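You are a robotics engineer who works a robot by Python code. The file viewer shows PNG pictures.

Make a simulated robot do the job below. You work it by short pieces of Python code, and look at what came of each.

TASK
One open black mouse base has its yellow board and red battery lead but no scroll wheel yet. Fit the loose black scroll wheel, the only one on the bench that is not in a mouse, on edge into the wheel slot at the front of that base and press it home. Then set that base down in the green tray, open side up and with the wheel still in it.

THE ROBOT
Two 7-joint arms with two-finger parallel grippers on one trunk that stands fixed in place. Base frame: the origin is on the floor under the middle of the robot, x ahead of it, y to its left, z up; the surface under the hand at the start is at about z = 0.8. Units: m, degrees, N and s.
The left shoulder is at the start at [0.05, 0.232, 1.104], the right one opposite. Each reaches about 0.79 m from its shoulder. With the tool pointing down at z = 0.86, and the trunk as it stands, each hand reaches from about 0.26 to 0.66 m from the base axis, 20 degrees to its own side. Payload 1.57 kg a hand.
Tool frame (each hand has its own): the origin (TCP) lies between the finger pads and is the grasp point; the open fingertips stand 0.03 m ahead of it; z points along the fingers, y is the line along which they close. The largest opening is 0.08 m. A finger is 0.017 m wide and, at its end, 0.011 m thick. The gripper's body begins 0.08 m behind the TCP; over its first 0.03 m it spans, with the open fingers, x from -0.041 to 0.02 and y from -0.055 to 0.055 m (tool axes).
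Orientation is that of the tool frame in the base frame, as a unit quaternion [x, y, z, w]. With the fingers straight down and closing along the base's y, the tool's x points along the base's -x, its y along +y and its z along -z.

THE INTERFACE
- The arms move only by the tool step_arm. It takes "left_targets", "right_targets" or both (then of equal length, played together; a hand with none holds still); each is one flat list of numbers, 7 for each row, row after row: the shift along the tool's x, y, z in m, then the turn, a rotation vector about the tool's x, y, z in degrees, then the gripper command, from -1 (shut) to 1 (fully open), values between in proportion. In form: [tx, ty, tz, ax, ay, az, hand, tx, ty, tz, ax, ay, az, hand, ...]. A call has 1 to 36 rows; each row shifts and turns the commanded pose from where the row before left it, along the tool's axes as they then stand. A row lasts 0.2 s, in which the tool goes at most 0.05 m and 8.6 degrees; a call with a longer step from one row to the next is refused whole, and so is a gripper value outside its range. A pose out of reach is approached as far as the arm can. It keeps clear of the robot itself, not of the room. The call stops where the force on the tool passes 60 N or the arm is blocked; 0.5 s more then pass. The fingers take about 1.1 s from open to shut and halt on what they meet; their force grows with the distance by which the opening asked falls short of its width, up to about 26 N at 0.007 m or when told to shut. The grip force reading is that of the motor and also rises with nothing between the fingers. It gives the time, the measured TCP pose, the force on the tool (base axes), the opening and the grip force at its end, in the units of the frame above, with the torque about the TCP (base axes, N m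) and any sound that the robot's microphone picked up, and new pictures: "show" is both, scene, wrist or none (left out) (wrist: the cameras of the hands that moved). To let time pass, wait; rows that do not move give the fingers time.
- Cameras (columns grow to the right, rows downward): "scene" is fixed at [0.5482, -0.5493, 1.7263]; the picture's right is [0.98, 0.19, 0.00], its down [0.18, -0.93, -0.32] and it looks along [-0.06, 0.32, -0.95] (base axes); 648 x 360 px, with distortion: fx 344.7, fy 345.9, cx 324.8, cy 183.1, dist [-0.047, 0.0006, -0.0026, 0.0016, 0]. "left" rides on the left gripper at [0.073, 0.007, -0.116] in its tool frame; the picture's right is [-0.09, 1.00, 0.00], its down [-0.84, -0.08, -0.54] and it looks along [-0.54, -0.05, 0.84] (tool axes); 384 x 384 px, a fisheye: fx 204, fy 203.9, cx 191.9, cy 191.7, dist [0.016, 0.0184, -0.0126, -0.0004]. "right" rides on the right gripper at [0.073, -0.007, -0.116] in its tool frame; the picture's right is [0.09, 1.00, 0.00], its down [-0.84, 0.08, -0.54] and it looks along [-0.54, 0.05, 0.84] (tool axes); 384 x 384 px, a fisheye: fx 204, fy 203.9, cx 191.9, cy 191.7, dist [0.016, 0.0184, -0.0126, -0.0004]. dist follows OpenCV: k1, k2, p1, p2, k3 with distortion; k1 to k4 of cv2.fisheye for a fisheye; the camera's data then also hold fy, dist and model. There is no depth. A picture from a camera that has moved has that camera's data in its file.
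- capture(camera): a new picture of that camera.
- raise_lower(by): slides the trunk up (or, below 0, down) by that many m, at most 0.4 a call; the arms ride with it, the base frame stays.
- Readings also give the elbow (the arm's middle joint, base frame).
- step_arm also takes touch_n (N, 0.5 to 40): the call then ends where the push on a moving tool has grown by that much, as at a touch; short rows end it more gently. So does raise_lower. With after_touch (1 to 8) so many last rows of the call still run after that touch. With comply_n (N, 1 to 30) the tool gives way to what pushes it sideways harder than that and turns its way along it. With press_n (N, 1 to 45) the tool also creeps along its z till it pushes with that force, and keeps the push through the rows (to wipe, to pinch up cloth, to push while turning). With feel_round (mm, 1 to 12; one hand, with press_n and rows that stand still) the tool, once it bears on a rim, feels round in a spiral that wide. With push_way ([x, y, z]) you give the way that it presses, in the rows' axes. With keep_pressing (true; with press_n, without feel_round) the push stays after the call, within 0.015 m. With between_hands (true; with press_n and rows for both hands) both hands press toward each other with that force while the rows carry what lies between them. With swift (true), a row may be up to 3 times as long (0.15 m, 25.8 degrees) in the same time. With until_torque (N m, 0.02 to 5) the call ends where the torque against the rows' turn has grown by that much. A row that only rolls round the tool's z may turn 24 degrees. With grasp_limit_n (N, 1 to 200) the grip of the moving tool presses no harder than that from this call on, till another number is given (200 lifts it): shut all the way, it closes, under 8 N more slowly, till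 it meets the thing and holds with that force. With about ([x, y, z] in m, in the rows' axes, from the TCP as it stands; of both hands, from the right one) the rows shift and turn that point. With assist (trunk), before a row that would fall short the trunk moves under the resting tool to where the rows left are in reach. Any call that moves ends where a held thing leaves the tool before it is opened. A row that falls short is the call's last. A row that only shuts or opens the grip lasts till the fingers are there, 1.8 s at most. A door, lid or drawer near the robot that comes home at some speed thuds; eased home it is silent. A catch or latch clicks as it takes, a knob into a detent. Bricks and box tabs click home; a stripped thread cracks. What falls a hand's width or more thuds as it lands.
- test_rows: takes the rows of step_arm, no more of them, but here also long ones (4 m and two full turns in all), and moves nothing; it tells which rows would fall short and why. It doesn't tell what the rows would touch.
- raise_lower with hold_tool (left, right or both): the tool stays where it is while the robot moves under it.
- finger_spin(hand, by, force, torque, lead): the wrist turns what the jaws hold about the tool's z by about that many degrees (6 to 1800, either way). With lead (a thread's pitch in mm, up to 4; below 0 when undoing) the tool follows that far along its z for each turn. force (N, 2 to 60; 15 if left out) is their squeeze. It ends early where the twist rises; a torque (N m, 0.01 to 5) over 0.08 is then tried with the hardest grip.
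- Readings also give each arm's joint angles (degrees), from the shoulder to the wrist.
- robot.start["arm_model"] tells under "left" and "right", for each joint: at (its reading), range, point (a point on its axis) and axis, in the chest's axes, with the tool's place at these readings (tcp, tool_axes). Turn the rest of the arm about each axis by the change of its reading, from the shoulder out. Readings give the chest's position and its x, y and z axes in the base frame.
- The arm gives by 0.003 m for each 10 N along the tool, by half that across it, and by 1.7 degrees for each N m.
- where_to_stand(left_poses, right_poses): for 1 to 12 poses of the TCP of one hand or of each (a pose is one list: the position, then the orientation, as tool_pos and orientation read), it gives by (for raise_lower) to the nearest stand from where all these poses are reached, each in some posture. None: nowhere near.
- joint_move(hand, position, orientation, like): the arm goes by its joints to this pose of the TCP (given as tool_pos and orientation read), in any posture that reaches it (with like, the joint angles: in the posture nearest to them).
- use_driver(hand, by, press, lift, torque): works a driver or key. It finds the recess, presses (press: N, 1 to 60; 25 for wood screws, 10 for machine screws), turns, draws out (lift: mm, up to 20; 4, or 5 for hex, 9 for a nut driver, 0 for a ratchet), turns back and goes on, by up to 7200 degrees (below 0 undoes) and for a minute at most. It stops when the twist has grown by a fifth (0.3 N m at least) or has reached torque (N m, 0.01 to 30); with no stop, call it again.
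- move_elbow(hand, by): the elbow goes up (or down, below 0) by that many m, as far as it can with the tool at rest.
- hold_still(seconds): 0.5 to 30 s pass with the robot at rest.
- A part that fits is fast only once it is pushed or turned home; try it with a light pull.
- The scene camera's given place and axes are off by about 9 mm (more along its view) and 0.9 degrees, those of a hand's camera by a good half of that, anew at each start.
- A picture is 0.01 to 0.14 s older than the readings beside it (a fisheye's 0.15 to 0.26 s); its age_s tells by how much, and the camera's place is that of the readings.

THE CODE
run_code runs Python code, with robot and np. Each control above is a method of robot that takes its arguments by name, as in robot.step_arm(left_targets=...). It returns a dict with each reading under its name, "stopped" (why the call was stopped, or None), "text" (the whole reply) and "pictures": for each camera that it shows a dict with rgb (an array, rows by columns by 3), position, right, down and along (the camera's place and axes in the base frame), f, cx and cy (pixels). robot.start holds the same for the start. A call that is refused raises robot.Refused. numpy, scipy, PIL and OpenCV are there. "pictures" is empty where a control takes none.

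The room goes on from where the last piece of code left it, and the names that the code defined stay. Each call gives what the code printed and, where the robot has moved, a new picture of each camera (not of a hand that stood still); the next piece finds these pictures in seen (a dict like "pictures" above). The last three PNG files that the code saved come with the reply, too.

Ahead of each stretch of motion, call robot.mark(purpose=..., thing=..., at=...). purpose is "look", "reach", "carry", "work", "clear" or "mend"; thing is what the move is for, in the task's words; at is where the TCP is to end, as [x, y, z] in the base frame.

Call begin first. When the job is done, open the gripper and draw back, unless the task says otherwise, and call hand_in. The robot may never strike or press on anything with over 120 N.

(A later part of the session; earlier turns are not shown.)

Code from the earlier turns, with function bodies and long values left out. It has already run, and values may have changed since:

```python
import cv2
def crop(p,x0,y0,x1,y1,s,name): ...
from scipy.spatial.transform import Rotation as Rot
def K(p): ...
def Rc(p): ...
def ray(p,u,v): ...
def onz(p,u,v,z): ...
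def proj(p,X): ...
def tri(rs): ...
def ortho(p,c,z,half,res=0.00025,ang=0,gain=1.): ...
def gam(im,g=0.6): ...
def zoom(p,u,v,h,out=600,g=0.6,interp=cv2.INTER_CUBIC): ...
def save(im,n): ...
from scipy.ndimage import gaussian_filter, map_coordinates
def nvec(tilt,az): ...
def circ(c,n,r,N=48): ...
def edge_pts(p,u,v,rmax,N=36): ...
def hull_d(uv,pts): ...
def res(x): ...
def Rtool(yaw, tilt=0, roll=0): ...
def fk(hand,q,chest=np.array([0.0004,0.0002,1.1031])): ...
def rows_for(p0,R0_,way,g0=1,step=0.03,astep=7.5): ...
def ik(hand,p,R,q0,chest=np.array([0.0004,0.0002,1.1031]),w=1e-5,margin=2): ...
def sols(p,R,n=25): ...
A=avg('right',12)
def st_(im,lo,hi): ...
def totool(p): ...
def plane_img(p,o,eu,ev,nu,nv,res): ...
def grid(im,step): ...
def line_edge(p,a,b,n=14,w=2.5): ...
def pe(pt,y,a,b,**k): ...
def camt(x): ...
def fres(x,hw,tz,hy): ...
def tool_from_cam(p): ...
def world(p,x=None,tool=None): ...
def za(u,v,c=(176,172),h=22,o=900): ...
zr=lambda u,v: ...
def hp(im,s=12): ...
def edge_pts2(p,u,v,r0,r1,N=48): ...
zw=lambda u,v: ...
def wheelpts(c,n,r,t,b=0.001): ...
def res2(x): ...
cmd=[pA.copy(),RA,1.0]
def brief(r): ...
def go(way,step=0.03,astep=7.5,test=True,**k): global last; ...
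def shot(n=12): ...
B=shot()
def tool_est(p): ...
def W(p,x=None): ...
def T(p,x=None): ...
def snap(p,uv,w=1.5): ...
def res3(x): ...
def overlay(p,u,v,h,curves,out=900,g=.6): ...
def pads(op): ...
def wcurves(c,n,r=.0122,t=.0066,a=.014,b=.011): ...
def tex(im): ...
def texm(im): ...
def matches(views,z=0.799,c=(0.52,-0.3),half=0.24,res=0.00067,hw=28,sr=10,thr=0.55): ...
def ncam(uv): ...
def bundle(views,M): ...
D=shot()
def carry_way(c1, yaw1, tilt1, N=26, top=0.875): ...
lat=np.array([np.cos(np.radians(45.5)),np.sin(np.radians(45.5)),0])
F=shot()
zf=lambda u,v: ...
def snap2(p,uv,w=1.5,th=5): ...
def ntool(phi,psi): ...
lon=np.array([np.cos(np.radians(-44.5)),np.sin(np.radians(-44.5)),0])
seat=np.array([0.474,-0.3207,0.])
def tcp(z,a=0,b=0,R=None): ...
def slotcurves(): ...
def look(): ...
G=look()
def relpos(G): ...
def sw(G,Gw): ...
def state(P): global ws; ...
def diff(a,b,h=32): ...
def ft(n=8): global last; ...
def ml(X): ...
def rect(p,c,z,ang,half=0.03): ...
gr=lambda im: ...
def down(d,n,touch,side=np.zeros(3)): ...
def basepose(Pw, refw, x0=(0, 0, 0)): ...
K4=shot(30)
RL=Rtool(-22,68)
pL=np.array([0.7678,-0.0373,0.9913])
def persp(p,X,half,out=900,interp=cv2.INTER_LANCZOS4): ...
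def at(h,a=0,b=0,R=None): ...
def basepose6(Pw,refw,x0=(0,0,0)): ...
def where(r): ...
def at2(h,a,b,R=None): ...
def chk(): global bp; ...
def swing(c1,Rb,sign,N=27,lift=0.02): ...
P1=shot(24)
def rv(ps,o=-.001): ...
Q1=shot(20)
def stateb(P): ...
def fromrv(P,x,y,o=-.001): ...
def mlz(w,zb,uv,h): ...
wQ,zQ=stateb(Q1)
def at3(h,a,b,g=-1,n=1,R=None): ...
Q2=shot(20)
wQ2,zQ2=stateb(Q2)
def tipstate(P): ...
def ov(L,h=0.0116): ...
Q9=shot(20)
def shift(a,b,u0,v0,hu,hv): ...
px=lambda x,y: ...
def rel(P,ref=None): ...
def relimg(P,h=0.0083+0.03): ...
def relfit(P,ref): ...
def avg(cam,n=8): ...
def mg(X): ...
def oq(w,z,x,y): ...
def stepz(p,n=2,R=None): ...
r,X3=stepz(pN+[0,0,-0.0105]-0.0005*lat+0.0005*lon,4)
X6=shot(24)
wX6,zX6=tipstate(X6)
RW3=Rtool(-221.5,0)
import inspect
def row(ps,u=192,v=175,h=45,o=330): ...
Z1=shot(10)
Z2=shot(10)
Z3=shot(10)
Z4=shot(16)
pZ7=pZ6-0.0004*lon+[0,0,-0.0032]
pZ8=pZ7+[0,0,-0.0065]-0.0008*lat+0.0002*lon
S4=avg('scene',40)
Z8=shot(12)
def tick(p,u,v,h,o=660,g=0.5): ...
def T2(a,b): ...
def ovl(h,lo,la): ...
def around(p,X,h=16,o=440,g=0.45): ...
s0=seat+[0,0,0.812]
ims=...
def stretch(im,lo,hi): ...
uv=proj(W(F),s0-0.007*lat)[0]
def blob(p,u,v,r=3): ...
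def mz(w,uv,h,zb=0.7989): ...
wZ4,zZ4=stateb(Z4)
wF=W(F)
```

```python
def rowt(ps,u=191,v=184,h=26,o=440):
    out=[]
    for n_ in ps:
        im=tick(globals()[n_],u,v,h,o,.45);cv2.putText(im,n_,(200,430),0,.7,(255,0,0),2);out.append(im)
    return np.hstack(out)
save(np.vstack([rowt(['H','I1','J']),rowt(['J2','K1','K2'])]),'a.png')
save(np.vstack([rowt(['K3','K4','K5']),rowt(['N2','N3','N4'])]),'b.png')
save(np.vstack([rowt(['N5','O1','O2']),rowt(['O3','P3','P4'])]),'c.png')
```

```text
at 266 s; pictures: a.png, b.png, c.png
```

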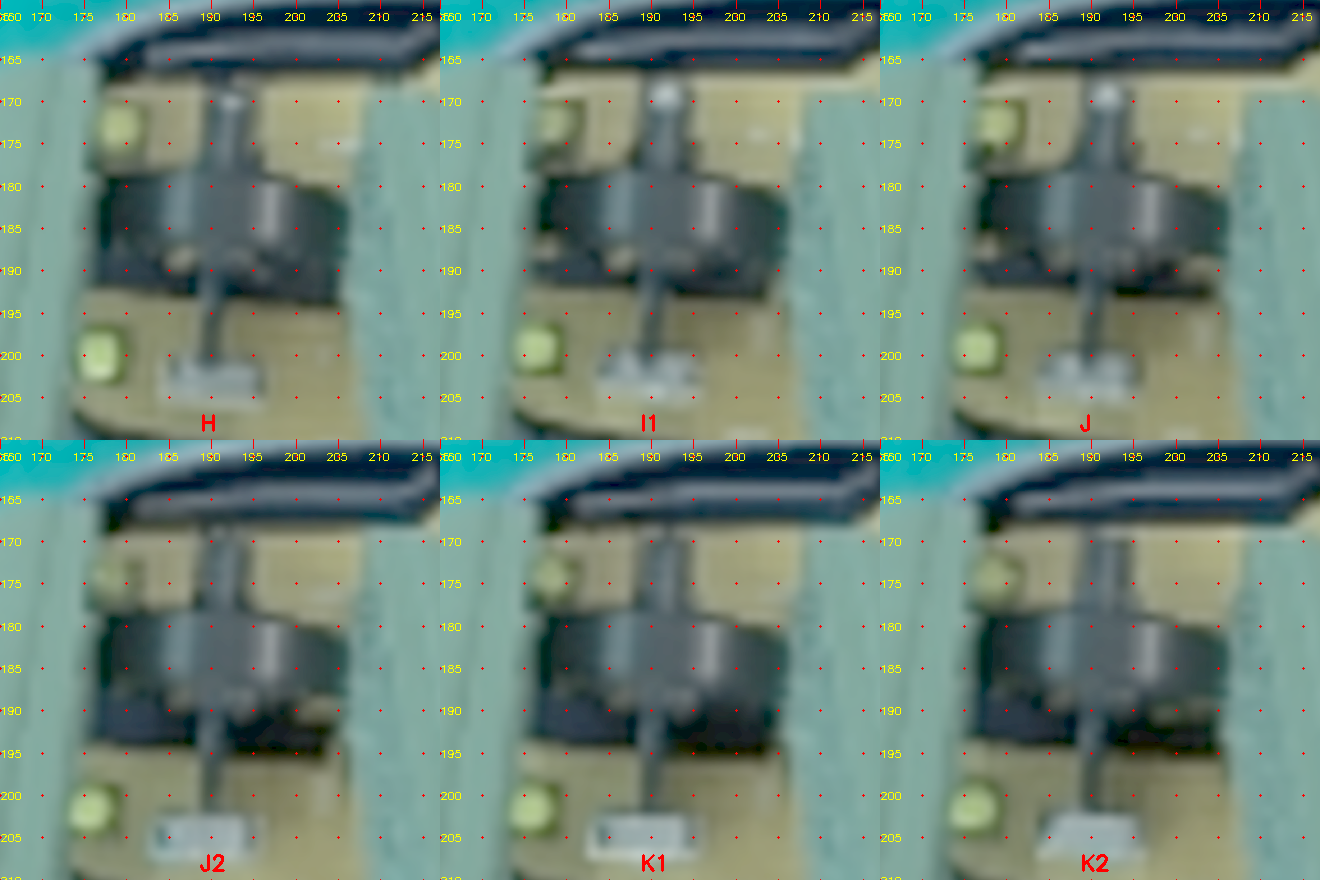

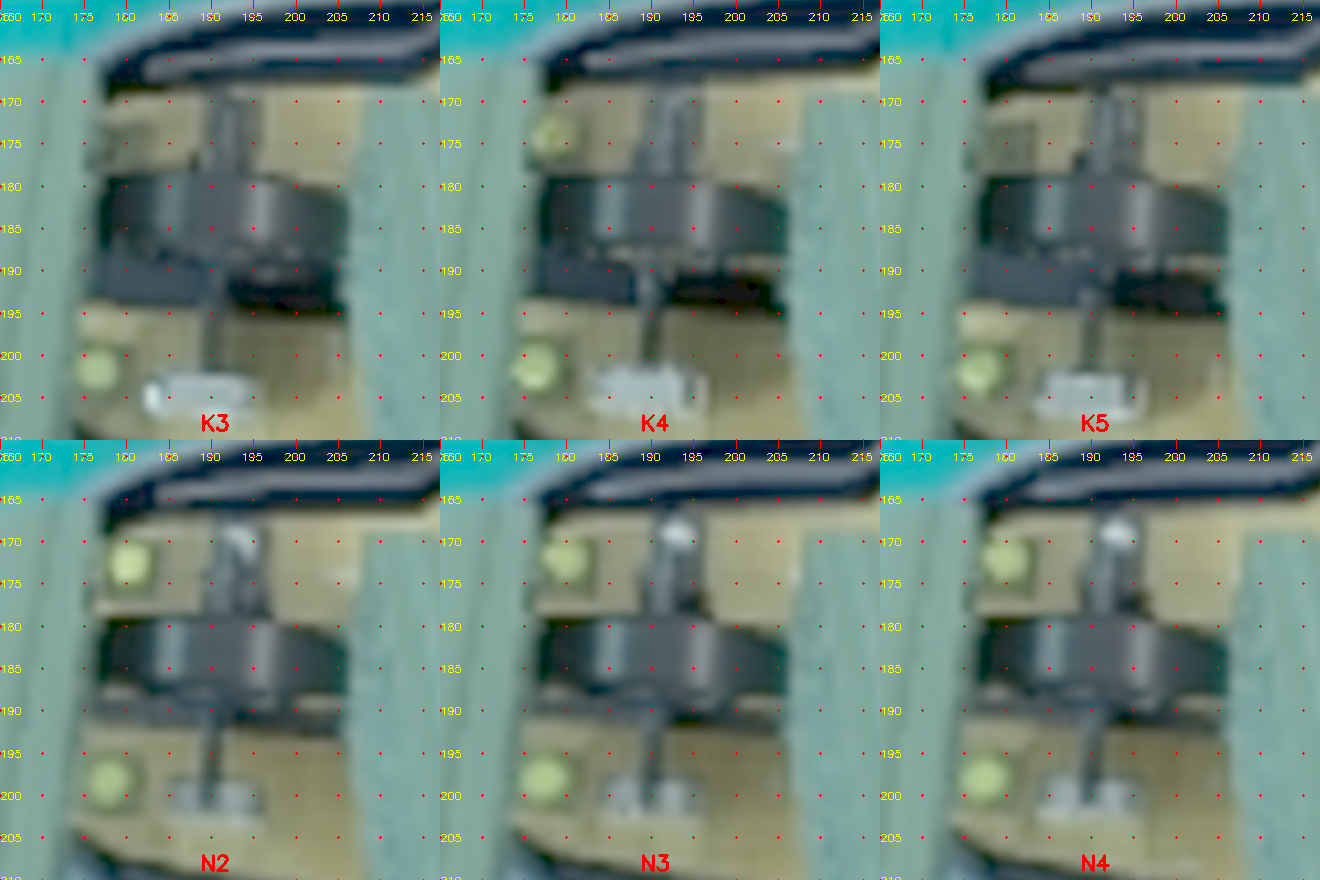

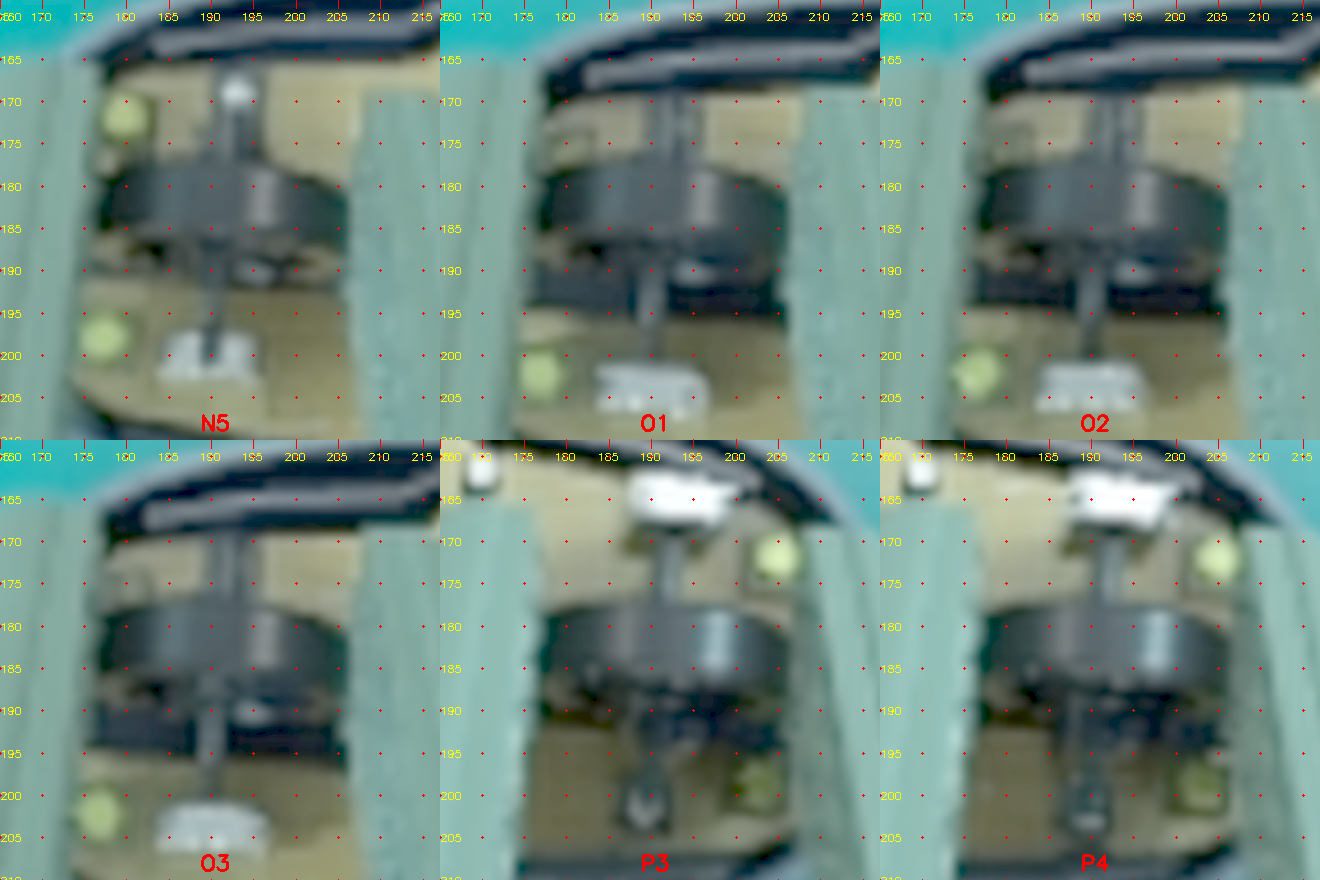

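```python
pZ10=pZ7+[0,0,0.003]-0.0003*lat
robot.mark(purpose='work',thing='scroll wheel',at=[float(x) for x in pZ10])
r=go([(pZ8,RW3,-1,2),(pZ7,RW3,-1,3),(pZ10,RW3,-1,3),(pZ10,RW3,-1,2)],test=False)
Z9=shot(12);print(relfit(Z9,Q9).round(2))
save(row([Z2,Z3,Z8,Z9],h=40),'a.png')
L4=avg('left',30)
```

```text
stopped: None | pos [ 0.4808 -0.3058  0.8533] d_cmd(mm) [-1.2338 -0.2559  2.6   ] rot err [0.   0.   0.03]
clock: 267.6
right_contact_force: [-0.1, 0.2, 0.1]
right_mean force: [-0.18, -0.25, 0.39]
right_wrist_torque: [-0.02, 0.02, -0.01]
right_opening: 0.0058
right_finger_force: 25.7
right_joint angles: [88.7, 53.5, -96.3, 89.6, -90.7, 82.7, 77.6]
right_elbow: [0.243, -0.4568, 1.1026]
right joints allow a turn about the tool's z of: [90.0, -250.0]
chest position: [-0.0001, -0.0003, 1.1079]
cam-derived d_cmd [-0.2863 -1.2849  2.8074] [ 0.11 -0.07 -0.11]
[-0.95 -0.76 -0.42  4.53]
at 268 s; pictures: scene, right, a.png
```

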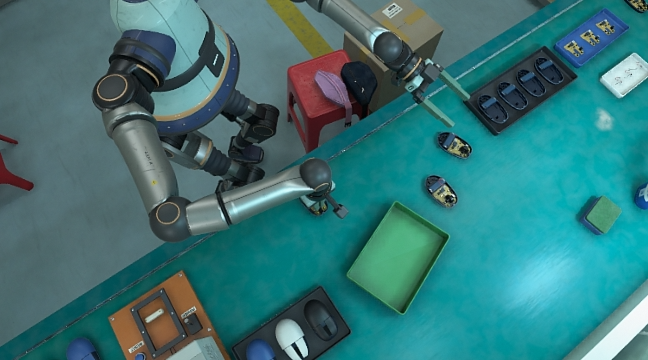

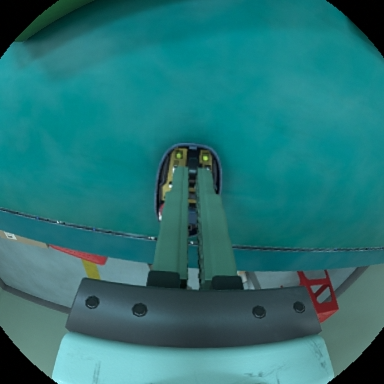

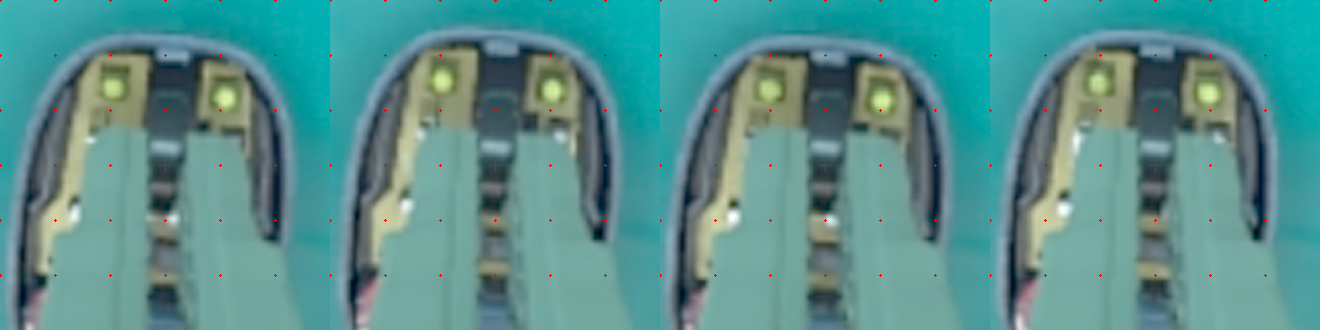

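```python
T2w=onz(L4,190.4,35,0.8135);T1w=onz(L4,84.5,66,0.8135);print(T2w,T1w,onz(S4,463.5,149,0.8135),onz(S4,449.5,198.5,0.8135))
shL_=np.array([0.05,0.232,1.104]);d=T2w-shL_;azm=np.degrees(np.arctan2(d[1],d[0]));hd=np.hypot(*d[:2]);print(azm,hd,pL)
eh=np.array([np.cos(np.radians(azm)),np.sin(np.radians(azm)),0])
print('wrist now',np.linalg.norm(pL-RL.apply([0,0,.21])-shL_))
for wz_ in (1.0,1.03,1.06):
  for pit in (38,):
    Rn=Rtool(azm+180,-(90-pit));wr_=shL_+eh*np.sqrt(0.574**2-(1.104-wz_)**2);wr_[2]=wz_
    tcp_=wr_+Rn.apply([0,0,.21]);cam_=tcp_+Rn.apply([.073,.007,-.116]);v=T2w-cam_
    print(wz_,tcp_,cam_,np.linalg.norm(v),np.degrees(np.arcsin(-v[2]/np.linalg.norm(v))))
    for sg in (1,-1):
        Rm=Rtool(azm,60)*Rot.from_euler('z',90*sg,degrees=True)
        rows=rows_for(pL,RL,[((pL+tcp_)/2+0.003*eh,Rm,1),(tcp_,Rn,1)],1,0.03,8.4)
        print(sg,len(rows)//7,robot.test_rows(left_targets=rows)['text'])
```

```text
[ 0.8672 -0.068   0.8135] [ 0.8325 -0.2262  0.8135] [ 0.8662 -0.0653  0.8135] [ 0.8369 -0.2231  0.8135]
-20.15939799609401 0.8705500615874955 [ 0.7678 -0.0373  0.9913]
wrist now 0.5730393824679381
1.0 [ 0.7353 -0.0196  0.8707] [ 0.6892 -0.0101  0.9997] 0.26397633264489245 44.84463151005786
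1 22 every row is in reach
-1 22 every row is in reach
1.03 [ 0.7397 -0.0212  0.9007] [ 0.6937 -0.0118  1.0297] 0.2828655361059135 49.83171621013542
1 22 every row is in reach
-1 22 every row is in reach
1.06 [ 0.7426 -0.0223  0.9307] [ 0.6966 -0.0128  1.0597] 0.3045666873553098 53.92101558921445
1 22 every row is in reach
-1 22 every row is in reach
at 268 s; pictures: scene
```

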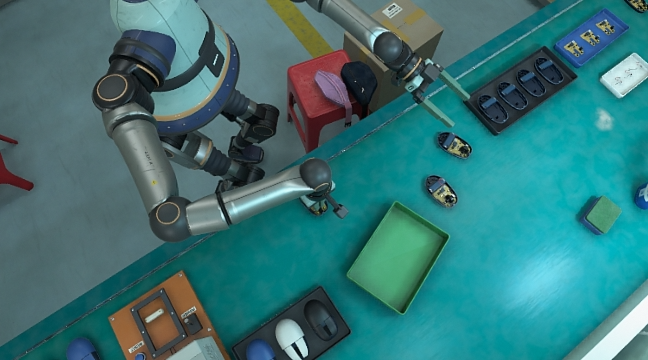

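```python
wz_=1.06;Rn=Rtool(azm+180,-52);wr_=shL_+eh*np.sqrt(0.574**2-(1.104-wz_)**2);wr_[2]=wz_
tcp_=wr_+Rn.apply([0,0,.21]);Rm=Rtool(azm,60)*Rot.from_euler('z',-90,degrees=True)
rows=rows_for(pL,RL,[((pL+tcp_)/2+0.003*eh,Rm,1),(tcp_,Rn,1)],1,0.03,8.4)
robot.mark(purpose='look',thing='scroll wheel in a finished mouse base',at=[float(x) for x in tcp_])
r=robot.step_arm(left_targets=rows);print(r['text']);pL2,RL2=tcp_.copy(),Rn
L5=avg('left',40)
u2=proj(L5,T2w)[0];u1=proj(L5,T1w)[0];print(u2,u1)
save(np.hstack([tick(L5,*u2,20,660,.6),tick(L5,*u1,20,660,.6)]),'a.png')
```

```text
clock: 272.8
left_tool_pos: [0.7416, -0.0211, 0.9292]
left_orientation: [0.885, -0.162, 0.429, 0.081]
left_contact_force: [0.1, 0.2, -0.4]
left_wrist_torque: [0.0, 0.02, -0.02]
left_opening: 0.08
left_finger_force: 0.0
left_joint angles: [71.7, -22.4, 10.0, 25.3, -11.2, -45.8, 173.6]
left_elbow: [0.3165, 0.1222, 1.0436]
right_tool_pos: [0.4816, -0.3061, 0.8527]
right_orientation: [0.935, -0.353, 0.0, 0.0]
right_contact_force: [-0.6, 0.5, 0.8]
right_wrist_torque: [0.01, 0.0, -0.01]
right_opening: 0.0058
right_finger_force: 25.8
right_joint angles: [88.5, 53.5, -96.4, 89.5, -90.8, 82.4, 77.6]
right_elbow: [0.243, -0.4568, 1.1026]
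left joints allow a turn about the tool's z of: [360.0, 0.0]
trunk travel left (down, up): [-0.276, 0.167]
chest position: [-0.0005, 0.0004, 1.1084]
chest axes: [[1.0, 0.0, 0.0], [0.0, 1.0, 0.0], [0.0, 0.0, 1.0]]
[192.414 130.523] [290.3846 114.7907]
at 273 s; pictures: scene, left, a.png
```

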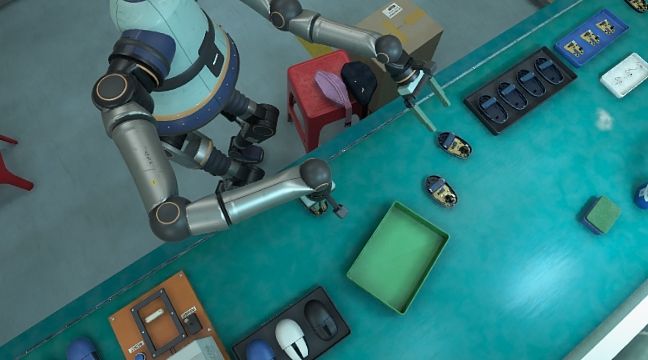

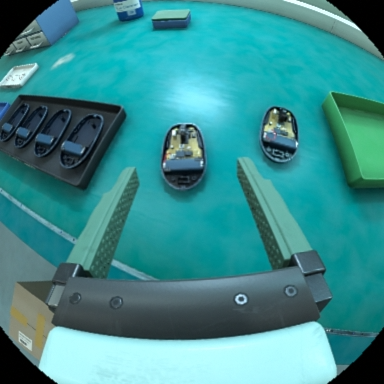

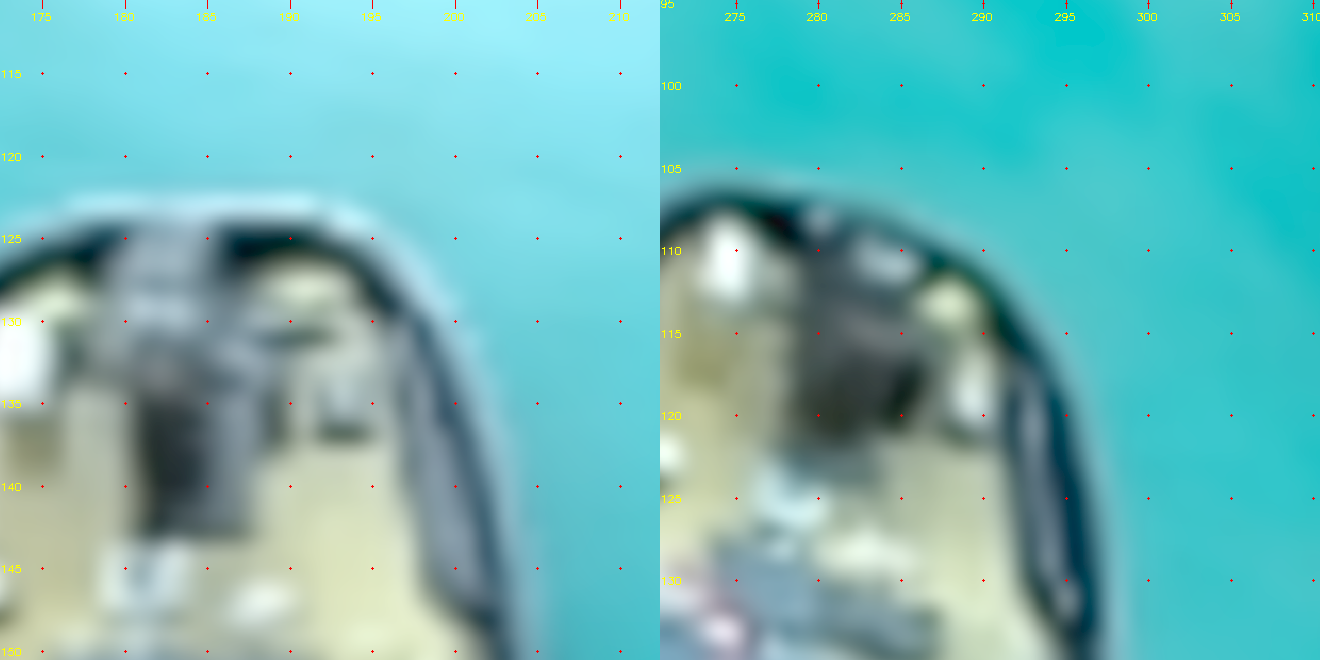

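```python
a=cv2.resize(L5['rgb'][120:148,168:198],None,fx=22,fy=22,interpolation=cv2.INTER_LANCZOS4)
b=cv2.resize(gam(L5['rgb'][102:130,266:296],.8),None,fx=22,fy=22,interpolation=cv2.INTER_LANCZOS4)
save(np.hstack([a,b]),'a.png')
from scipy.signal import fftconvolve
def deconv(rgb,s=0.7,up=4,it=40):
    im=cv2.resize(rgb.astype(np.float32),None,fx=up,fy=up,interpolation=cv2.INTER_LANCZOS4).clip(1,255)
    e=im.copy()
    for i in range(it):
        e*=gaussian_filter(im/gaussian_filter(e,(s*up,s*up,0)),(s*up,s*up,0))
    return e.clip(0,255).astype(np.uint8)
a=cv2.resize(deconv(L5['rgb'][120:148,168:198],it=12),(660,616),interpolation=cv2.INTER_CUBIC)
b=cv2.resize(gam(deconv(L5['rgb'][102:130,266:296],it=12),.8),(660,616),interpolation=cv2.INTER_CUBIC)
save(np.hstack([a,b]),'b.png')
g_=L5['rgb'].astype(float)@[.299,.587,.114]
print('    ',np.arange(170,198))
for v in range(122,145): print(v,g_[v,170:198].round().astype(int))
save(cv2.resize(L5['rgb'][95:200,150:310],None,fx=8,fy=8,interpolation=cv2.INTER_LANCZOS4),'c.png')
```

```text
[170 171 172 173 174 175 176 177 178 179 180 181 182 183 184 185 186 187 188 189 190 191 192 193 194 195 196 197]
122 [147 146 147 147 148 149 152 159 163 165 164 162 159 162 164 167 168 167 168 171 174 172 165 167 163 160 159 162]
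123 [147 147 148 151 154 156 160 180 188 191 189 182 177 186 197 200 199 194 196 202 209 203 181 190 179 163 155 155]
124 [147 148 154 162 168 163 147 128 106  95 102 121 137 151 161 139 101  89  90  93  98 105 131 189 206 185 161 153]
125 [147 152 151 144 125 101  81  56  32  30  64 108 121 130 128  94  39  14  13  12  14  25  55  99 130 155 169 167]
126 [148 143 116  87  58  32  24  11  10  42  90 129 134 138 119  76  28   6   8  20  31  36  35  34  53  97 146 178]
127 [142 108  57  27  22  40  58  36  26  64 107 125 124 128 107  68  35  27  47  81 112 127 117  85  38  45 101 163]
128 [113  52  14  33  75 119 143 102  68  84 115 120 111 114  98  75  58  60  91 139 185 207 188 148  71  21  52 117]
129 [ 74  29  71 117 165 203 209 163 121 113 135 160 149 150 125  94  80  86 113 132 152 158 143 141  92  41  24  69]
130 [ 36  67 179 231 236 199 135 111 106 115 129 137 132 143 125  98  86 102 125 128 120 114 123 152 149  97  56  65]
131 [ 39  88 218 253 250 199  98  73  95 116 113  91  85  93  89  88  97 105  90  70  60  64  87 135 164 136  99  91]
132 [ 58  96 228 253 250 198  94  53  82 102  96  75  77  71  65  78 106 124 110  89  92 119 149 170 181 156 120  98]
133 [ 68 103 230 253 246 184  87  60  76  82  77  72  79  70  56  57  75  97 110  98 113 144 164 176 166 145 116  89]
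134 [ 67 106 214 235 216 160  91  99 104  94  74  58  62  58  51  50  61  79  89  78 106 141 141 167 152 134 109  77]
135 [ 62 105 171 168 158 135 109 142 144 129  89  41  33  34  42  58  81  99  78  57 100 141 120 149 141 136 115  73]
136 [ 64 112 140 112  95  92 105 144 144 133  89  34  19  21  27  50  82 101  79  53  96 136  96  93 101 126 128  84]
137 [ 73 123 151 112  88  87 104 144 146 135  89  32  15  19  30  51  78  97  81  57  92 124  83  64  73 114 137  95]
138 [ 83 135 154 120  97  92 108 144 148 143  97  35  14  16  23  45  75  94  91  97 128 159 155 151 157 172 157  96]
139 [ 96 145 156 130 112 109 120 143 148 147 104  43  15  14  20  43  74  96 120 147 166 177 180 180 188 192 163  96]
140 [109 151 159 144 135 133 137 144 147 148 110  53  18  15  23  46  73  97 135 171 182 179 181 183 189 193 168 109]
141 [115 154 160 154 152 151 148 146 148 148 113  58  23  25  34  53  74  92 133 171 182 180 185 188 191 194 178 133]
142 [118 160 161 155 154 153 152 149 151 150 111  54  22  32  43  55  67  85 129 167 181 185 194 198 197 198 188 156]
143 [118 163 158 156 157 157 155 153 155 156 121  69  51  70  65  66  73  88 129 165 181 189 198 201 200 202 199 176]
144 [128 166 156 154 157 158 156 155 159 183 165 129 137 173 150 133 134 139 158 171 180 190 198 202 203 206 207 190]
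at 273 s; pictures: a.png, b.png, c.png
```

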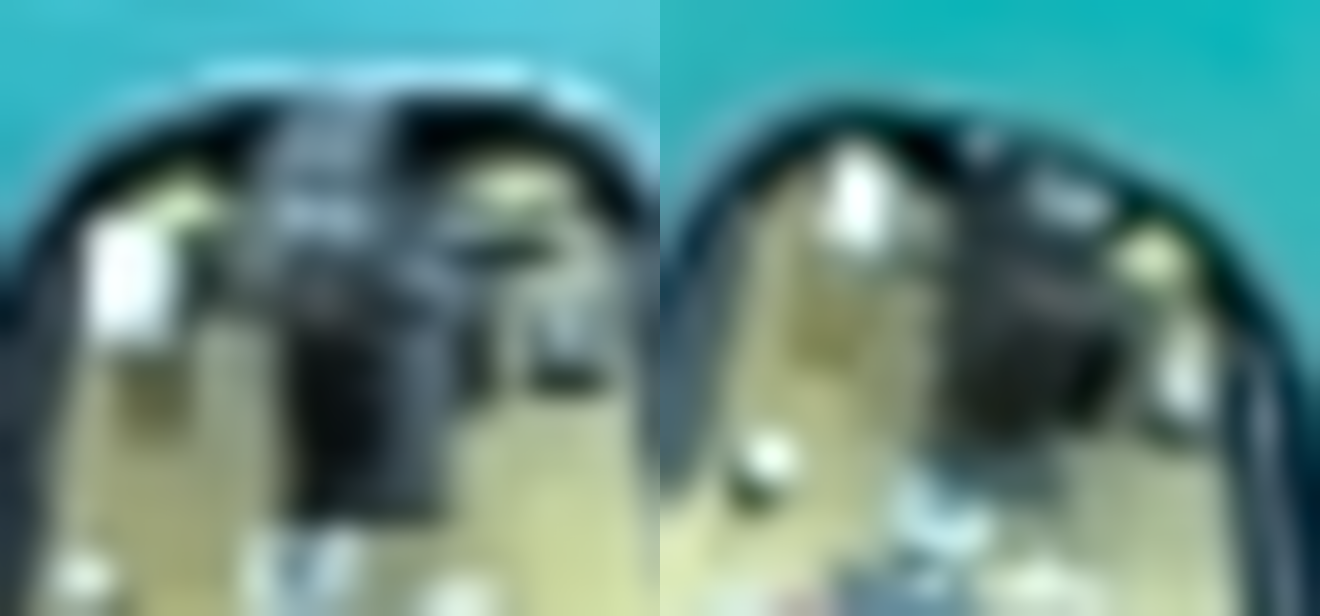

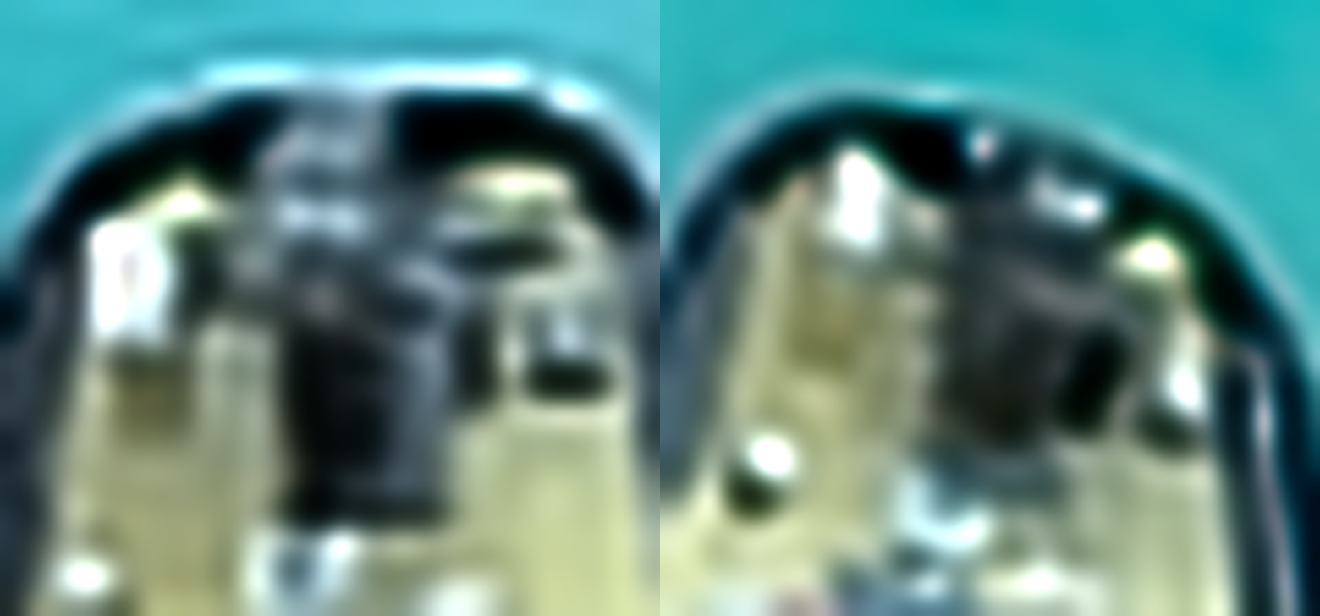

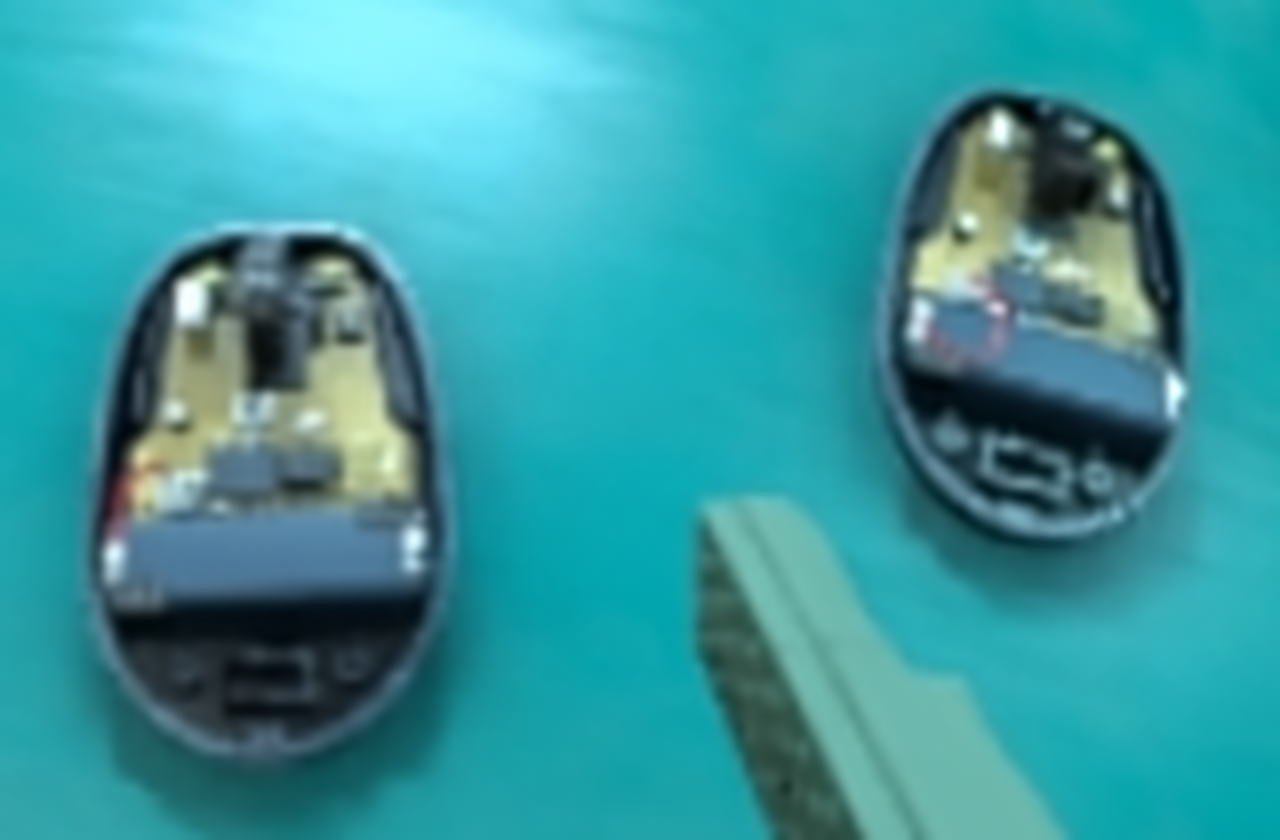

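```python
print('    ',np.arange(270,294))
for v in range(105,124): print(v,g_[v,270:294].round().astype(int))
yel=lambda p:(p['rgb'][...,0].astype(float)+p['rgb'][...,1])/2-p['rgb'][...,2]
y_=yel(L5)
print('    ',np.arange(170,198))
for v in range(126,141): print(v,y_[v,170:198].round().astype(int))
r_=L5['rgb'][...,0]
print('    ',np.arange(170,198))
for v in range(126,141): print(v,r_[v,170:198])
def degrade(p,u,v,k):
    im=gaussian_filter(p['rgb'].astype(np.float32),(.7*np.sqrt(k*k-1),)*2+(0,))
    a=(np.arange(30)-14.5)*k;U,V=np.meshgrid(u+a,v+a)
    return cv2.resize(cv2.remap(im,U.astype(np.float32),V.astype(np.float32),cv2.INTER_LINEAR).astype(np.uint8),None,fx=14,fy=14,interpolation=cv2.INTER_LANCZOS4)
a=[degrade(Q2,191,164,1.7),np.rot90(degrade(Q1,186,186,1.7),1),np.rot90(degrade(K4,190,186,1.85),-1)]
b=[cv2.resize(L5['rgb'][118:148,168:198],None,fx=14,fy=14,interpolation=cv2.INTER_LANCZOS4),cv2.resize(L5['rgb'][100:130,267:297],None,fx=14,fy=14,interpolation=cv2.INTER_LANCZOS4),np.rot90(degrade(G,190,186,1.85),-1)]
save(gam(np.vstack([np.hstack(a),np.hstack(b)]),.7),'a.png')
```

```text
[270 271 272 273 274 275 276 277 278 279 280 281 282 283 284 285 286 287 288 289 290 291 292 293]
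105 [127 128 128 127 125 124 124 127 130 128 126 126 127 128 127 126 125 125 125 125 125 122 122 124]
106 [131 126 110  95  87  89  96 110 125 127 128 130 128 129 130 128 127 127 127 127 127 126 126 126]
107 [110  78  55  40  35  30  30  38  47  61  91 101 103 111 120 127 131 129 129 129 128 128 128 128]
108 [ 65  30  18  39  87  75  26   4   7  41  96  78  62  72  84 105 127 132 133 132 130 130 130 130]
109 [ 24  24  49  91 188 181  91  22   4  18  50  40  45  70  63  64  82 107 130 135 134 132 130 129]
110 [ 29  66 103 133 242 245 157  74  34  20  25  30  59 105 107  93  57  44  74 104 127 133 131 129]
111 [ 75 114 134 174 245 248 166 125  91  46  32  39  58 103 135 141  78  23  34  49  88 121 132 131]
112 [114 139 135 174 220 226 149 119  97  53  33  35  42  57  71  77  54  72 105  62  42  82 122 131]
113 [126 143 122 127 145 152 111  87  76  50  37  39  41  41  39  47  90 162 197 135  51  39  90 127]
114 [127 140 117 117 119 108  98  85  62  41  38  46  55  55  49  53  85 136 166 129  56  17  52 105]
115 [132 137 117 112 113 108 114 114  84  47  39  45  56  67  68  69  73  79  99 104  60  16  21  69]
116 [139 135 115 110 109 108 117 111  79  44  39  40  39  46  54  55  55  67  85 120 101  41  18  36]
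117 [146 135 110 104 104 113 118 112  76  42  34  31  27  29  31  26  28  57  95 152 147  70  40  34]
118 [151 142 122 113 108 119 118 117  82  39  28  22  22  24  23  11  19  55 112 185 165  80  48  52]
119 [153 151 151 145 130 120 115 110  70  33  22  19  20  21  17   8  29  66 114 200 174  75  35  64]
120 [156 155 161 159 144 126 117 107  65  35  21  18  18  23  17  19  52  71  86 145 145  67  36  82]
121 [181 182 166 161 147 134 122 103  68  42  29  22  26  41  47  51  77  78  58  70  87  57  40  86]
122 [227 239 183 164 156 150 139 106  68  48  44  41  47  65  96 111 117 117 101  89  95  67  39  72]
123 [174 207 181 168 162 156 155 144  97  64  62  64  67  74 103 128 134 142 149 152 148 100  47  64]
     [170 171 172 173 174 175 176 177 178 179 180 181 182 183 184 185 186 187 188 189 190 191 192 193 194 195 196 197]
126 [-68 -58 -47 -37 -26 -18 -12 -10 -12 -17 -23 -28 -30 -30 -29 -24 -16  -8  -5   0   3   2  -2  -9 -19 -32 -44 -56]
127 [-57 -44 -29 -16  -6   2   6   2  -4 -13 -22 -28 -29 -29 -26 -22 -16 -10  -2   6  13  15  12   4  -7 -19 -34 -48]
128 [-45 -29 -14  -2  10  17  18  12   0 -12 -22 -28 -29 -28 -26 -22 -18 -12  -4   6  16  20  18   9   0 -10 -22 -38]
129 [-34 -18  -6   3  12  20  21  14   1 -10 -21 -28 -30 -30 -28 -24 -21 -18 -12  -3   7  13  13   8   2  -5 -16 -28]
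130 [-24 -13  -5   0   4   8  10   6  -2 -12 -19 -26 -28 -28 -27 -25 -24 -22 -20 -13  -4   2   4   6   4  -2 -13 -24]
131 [-18 -10  -6  -3  -7  -5  -2  -3  -6 -10 -16 -20 -22 -22 -23 -24 -26 -26 -24 -18  -9  -2   4   5   3  -4 -13 -22]
132 [-17 -11  -8  -3  -8 -12  -8  -6  -6  -8 -12 -14 -14 -16 -16 -20 -23 -25 -25 -18  -9   0   3   4   1  -4 -14 -22]
133 [-16 -12 -10  -4 -11 -14  -8  -3  -2  -4  -7  -9 -10  -9 -12 -15 -20 -23 -23 -16  -6   0   0  -2  -4  -6 -13 -20]
134 [-16 -12 -10 -12 -15 -12  -4   2   3   0  -2  -4  -6  -6  -8 -13 -18 -22 -20 -12  -2   0  -6 -10 -11 -10 -12 -18]
135 [-13  -7  -4  -4  -6  -2   3   8   6   4   1  -2  -4  -6  -8 -13 -19 -22 -17  -7   1   0  -8 -14 -14 -10 -10 -16]
136 [ -8   1   8  10  10  11  12  12  10   6   3  -1  -4  -4  -8 -13 -20 -21 -16  -5   4   4  -4  -8  -8  -4  -6 -16]
137 [ -5   8  20  24  24  22  18  16  14  10   6   0  -3  -6  -8 -14 -19 -21 -14  -2   9  11   7   5   5   6   0 -13]
138 [ -2  12  25  30  30  26  22  19  16  12   8   2  -2  -5  -8 -13 -18 -18  -9   5  16  20  19  18  18  16   6 -12]
139 [  2  17  28  32  32  28  24  22  20  16  11   4  -2  -5  -8 -12 -16 -14  -2  14  24  28  28  27  28  22  11  -8]
140 [  4  20  30  34  34  31  28  25  22  19  14   6  -1  -5  -8 -14 -15  -9   4  19  30  32  34  34  34  28  16  -3]
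     [170 171 172 173 174 175 176 177 178 179 180 181 182 183 184 185 186 187 188 189 190 191 192 193 194 195 196 197]
126 [ 75  83  69  52  32  12   8   0   0  28  73 108 111 115  96  57  14   0   1  13  24  28  24  20  33  68 106 125]
127 [ 85  68  29   8   8  28  47  27  16  51  90 104 101 105  86  51  22  18  39  73 104 120 109  76  26  27  73 122]
128 [ 72  27   0  22  65 108 132  91  56  69  96  98  88  91  78  57  43  48  79 127 173 196 178 139  61  10  33  88]
129 [ 46  13  61 108 154 189 195 150 107  96 116 137 126 127 103  75  63  70  97 116 137 144 130 130  83  31  11  47]
130 [ 17  57 171 221 222 183 119  96  92  99 110 116 110 120 104  78  68  83 107 111 104  99 110 140 138  87  43  47]
131 [ 26  79 210 249 239 180  81  58  81 101  96  74  68  76  71  69  78  86  71  53  45  51  75 124 153 123  85  74]
132 [ 46  87 220 249 239 180  78  40  70  90  83  63  64  58  51  63  89 106  92  73  78 107 138 158 168 142 104  81]
133 [ 56  93 220 247 232 166  73  49  66  72  67  63  71  61  46  45  60  80  93  83  99 132 151 161 151 129 100  73]
134 [ 55  95 202 221 199 144  78  90  95  85  66  51  56  51  43  40  47  64  73  65  95 129 126 150 134 118  94  61]
135 [ 50  94 160 156 144 122  99 133 135 120  81  35  27  29  35  48  67  84  64  46  90 129 105 131 124 120 100  58]
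136 [ 53 103 133 105  87  84  98 136 136 124  82  29  14  16  20  40  68  86  66  43  87 126  83  79  87 113 115  69]
137 [ 63 116 147 110  86  84 100 138 138 127  83  27  11  14  23  41  64  82  68  48  84 116  73  54  63 104 125  81]
138 [ 74 129 152 119  97  91 105 138 141 136  91  31  10  12  17  36  61  80  78  87 121 152 148 144 150 164 147  81]
139 [ 88 140 154 130 112 108 117 138 142 141  99  39  10  10  13  33  61  82 108 139 160 170 173 174 182 185 153  82]
140 [101 146 157 143 134 131 134 140 142 142 106  49  14  11  16  36  61  84 124 163 176 173 175 177 184 187 159  96]
at 273 s; pictures: a.png
```

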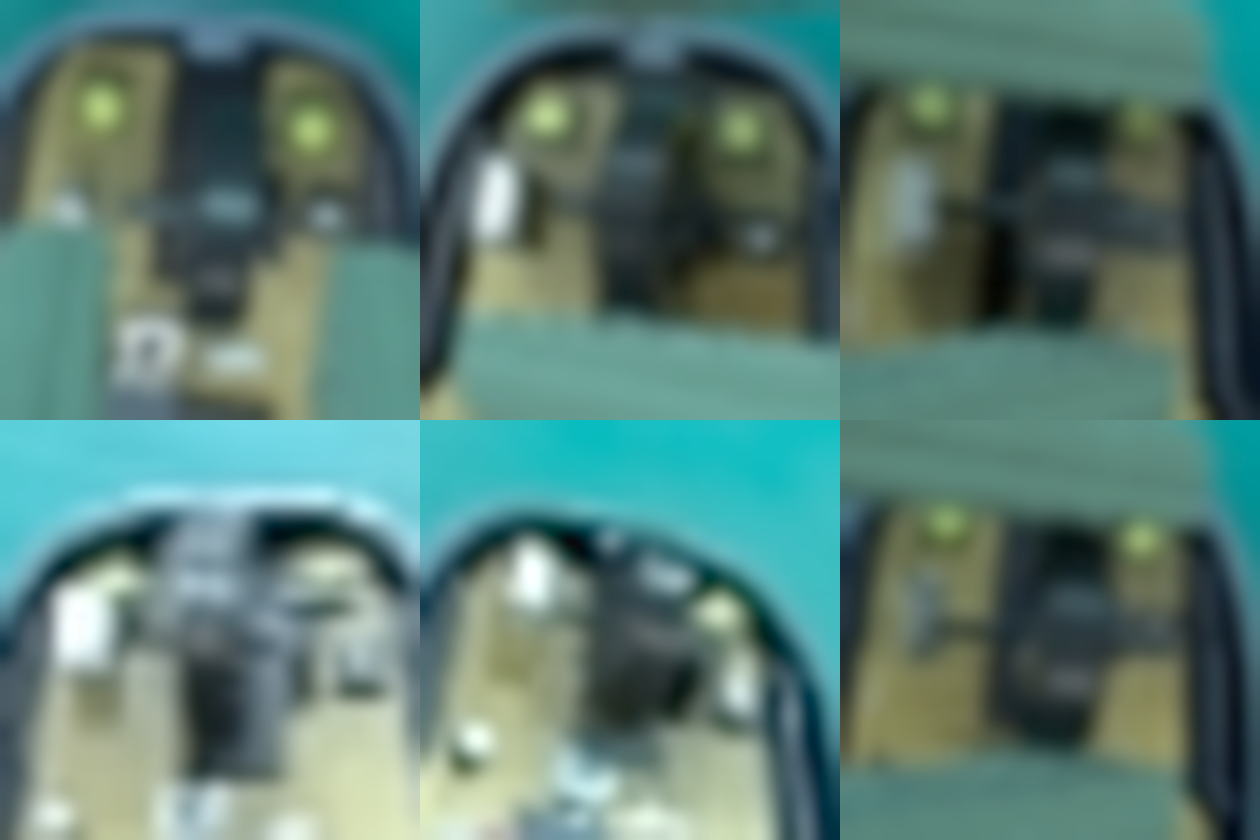

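```python
import io,contextlib
def quiet(way,**k):
    with contextlib.redirect_stdout(io.StringIO()):
        r=go(way,test=False,**k);P=shot(8)
    return r,P
def show_(r,rel): print(r['clock'],'F',r.get('right_mean force',r['right_contact_force']),'T',r['right_wrist_torque'],'open',r['right_opening'],'heard',r.get('heard'),r['stopped'],'rel',np.round(rel,2))
lon3=RW3.apply([1,0,0]);lat3=RW3.apply([0,-1,0]);print(lon3,lat3)
tgt=np.array([-1.4,0.45]);LOG=[]
robot.mark(purpose='work',thing='scroll wheel',at=[float(x) for x in pZ7])
P_=shot(8);rel=relfit(P_,Q9);print(rel)
def servo(dz,gain=0.8,n=2):
    global rel,P_
    e=(tgt-rel[:2])*gain/1000
    r,P_=quiet([(cmd[0]+e[0]*lon3+e[1]*lat3+[0,0,dz/1000],cmd[1],-1,n)])
    rel=relfit2(P_,Q9,rel+[e[0]*1000,e[1]*1000,0,dz]);show_(r,rel);LOG.append((r,P_,rel.copy()));return r
src=inspect.getsource(relfit).replace('def relfit(P,ref):','def relfit2(P,ref,x0):').replace('[.01,a0_,.01,.01]','-np.array(x0)+[.013,a0_,.011,.012]').replace('in(.01,2.)','in(.01,1.,-1.)')
exec(src)
r=servo(14,0.5,3)
r=servo(-2.5)
```

```text
[ 0.749  -0.6626  0.    ] [0.6626 0.749  0.    ]
cam-derived d_cmd [-0.3099 -1.4147  2.3083] [ 0.11 -0.07 -0.09]
[-0.8583 -0.8813 -0.4534  3.7957]
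273.6 F [-0.1, -0.1, -0.7] T [-0.01, 0.02, 0.0] open 0.0057 heard None None rel [-1.31 -0.86 -0.57 15.08]
274.3 F [-1.2, -0.3, -0.9] T [0.04, 0.02, 0.0] open 0.0057 heard None None rel [-1.    0.34 -0.54 16.37]
at 274 s; pictures: scene, right
```

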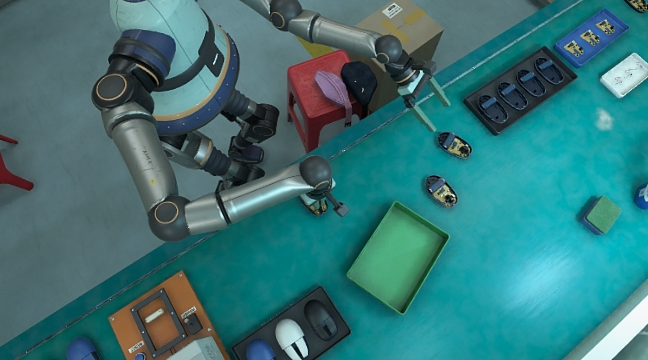

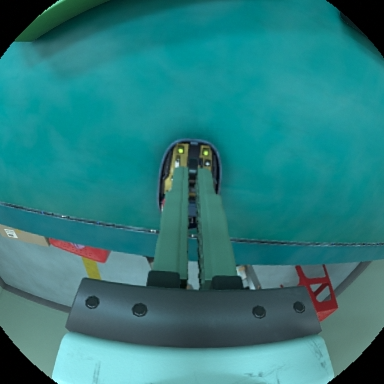

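```python
def servo(dz,gain=0.6,n=2):
    global rel,P_
    e=(tgt-rel[:2])*gain/1000;p=cmd[0]+e[0]*lon3+e[1]*lat3+[0,0,dz/1000]
    r,P_=quiet([(p,cmd[1],-1,n),(p,cmd[1],-1,2)])
    rel=relfit2(P_,Q9,rel+[e[0]*1000,e[1]*1000,0,dz]);show_(r,rel);LOG.append((r,P_,rel.copy()));return r
for i in range(6):
    r=servo(-3)
    if r['right_mean force'][2]>1.2 or r.get('heard'): break
save(row([l[1] for l in LOG[-4:]],h=40),'a.png')
```

```text
275.2 F [-0.18, -0.39, 0.21] T [0.0, 0.03, 0.01] open 0.0057 heard None None rel [-1.89  0.93 -0.54 12.31]
276.1 F [-0.03, -0.41, 0.22] T [-0.01, 0.02, -0.03] open 0.0057 heard None None rel [-1.17  0.25 -0.59  9.14]
277.0 F [-0.07, -0.49, 1.32] T [0.0, -0.01, 0.01] open 0.0057 heard None None rel [-1.51  0.68 -0.6   6.6 ]
at 277 s; pictures: scene, right, a.png
```

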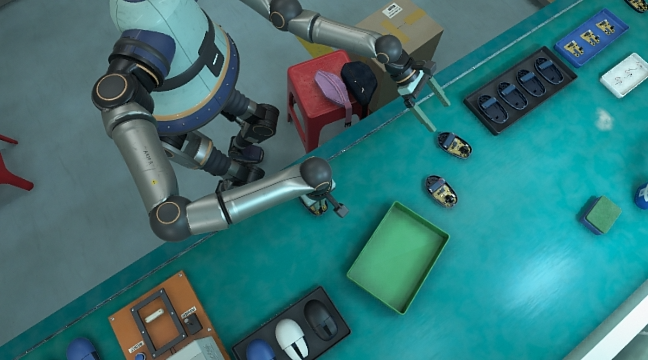

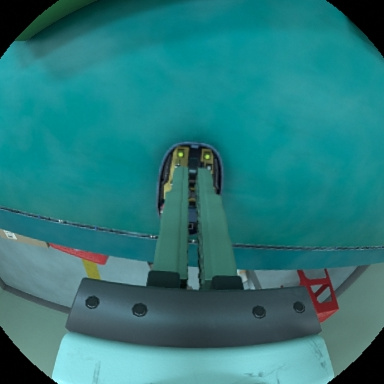

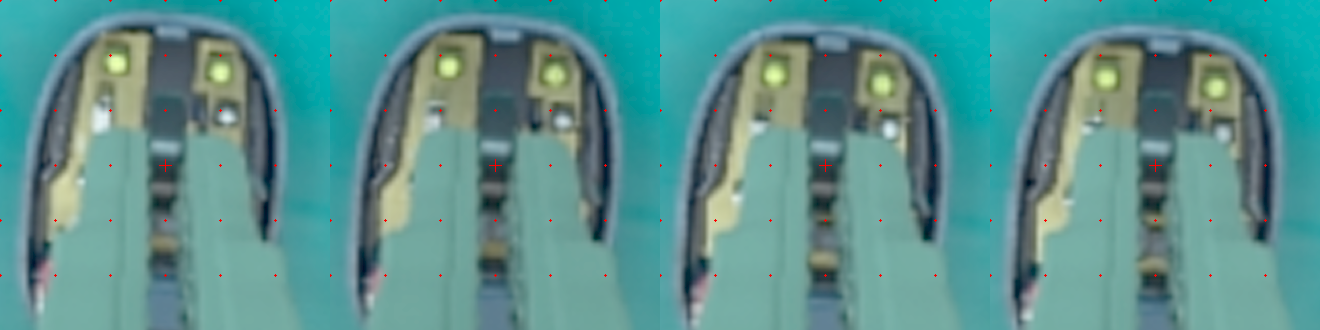

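```python
tgt=np.array([-1.4,0.55])
for i in range(2):
    r=servo(-2.0,0.5)
    if r.get('heard') or rel[3]<5: break
save(row([l[1] for l in LOG[-4:]],h=40),'a.png')
```

```text
277.9 F [-1.1, -1.16, 4.18] T [-0.02, -0.01, -0.03] open 0.0057 heard None None rel [-1.54  0.69 -0.62  6.52]
278.8 F [-2.57, -2.36, 9.44] T [0.0, 0.03, -0.02] open 0.0057 heard None None rel [-1.53  0.64 -0.53  6.44]
at 279 s; pictures: scene, a.png
```

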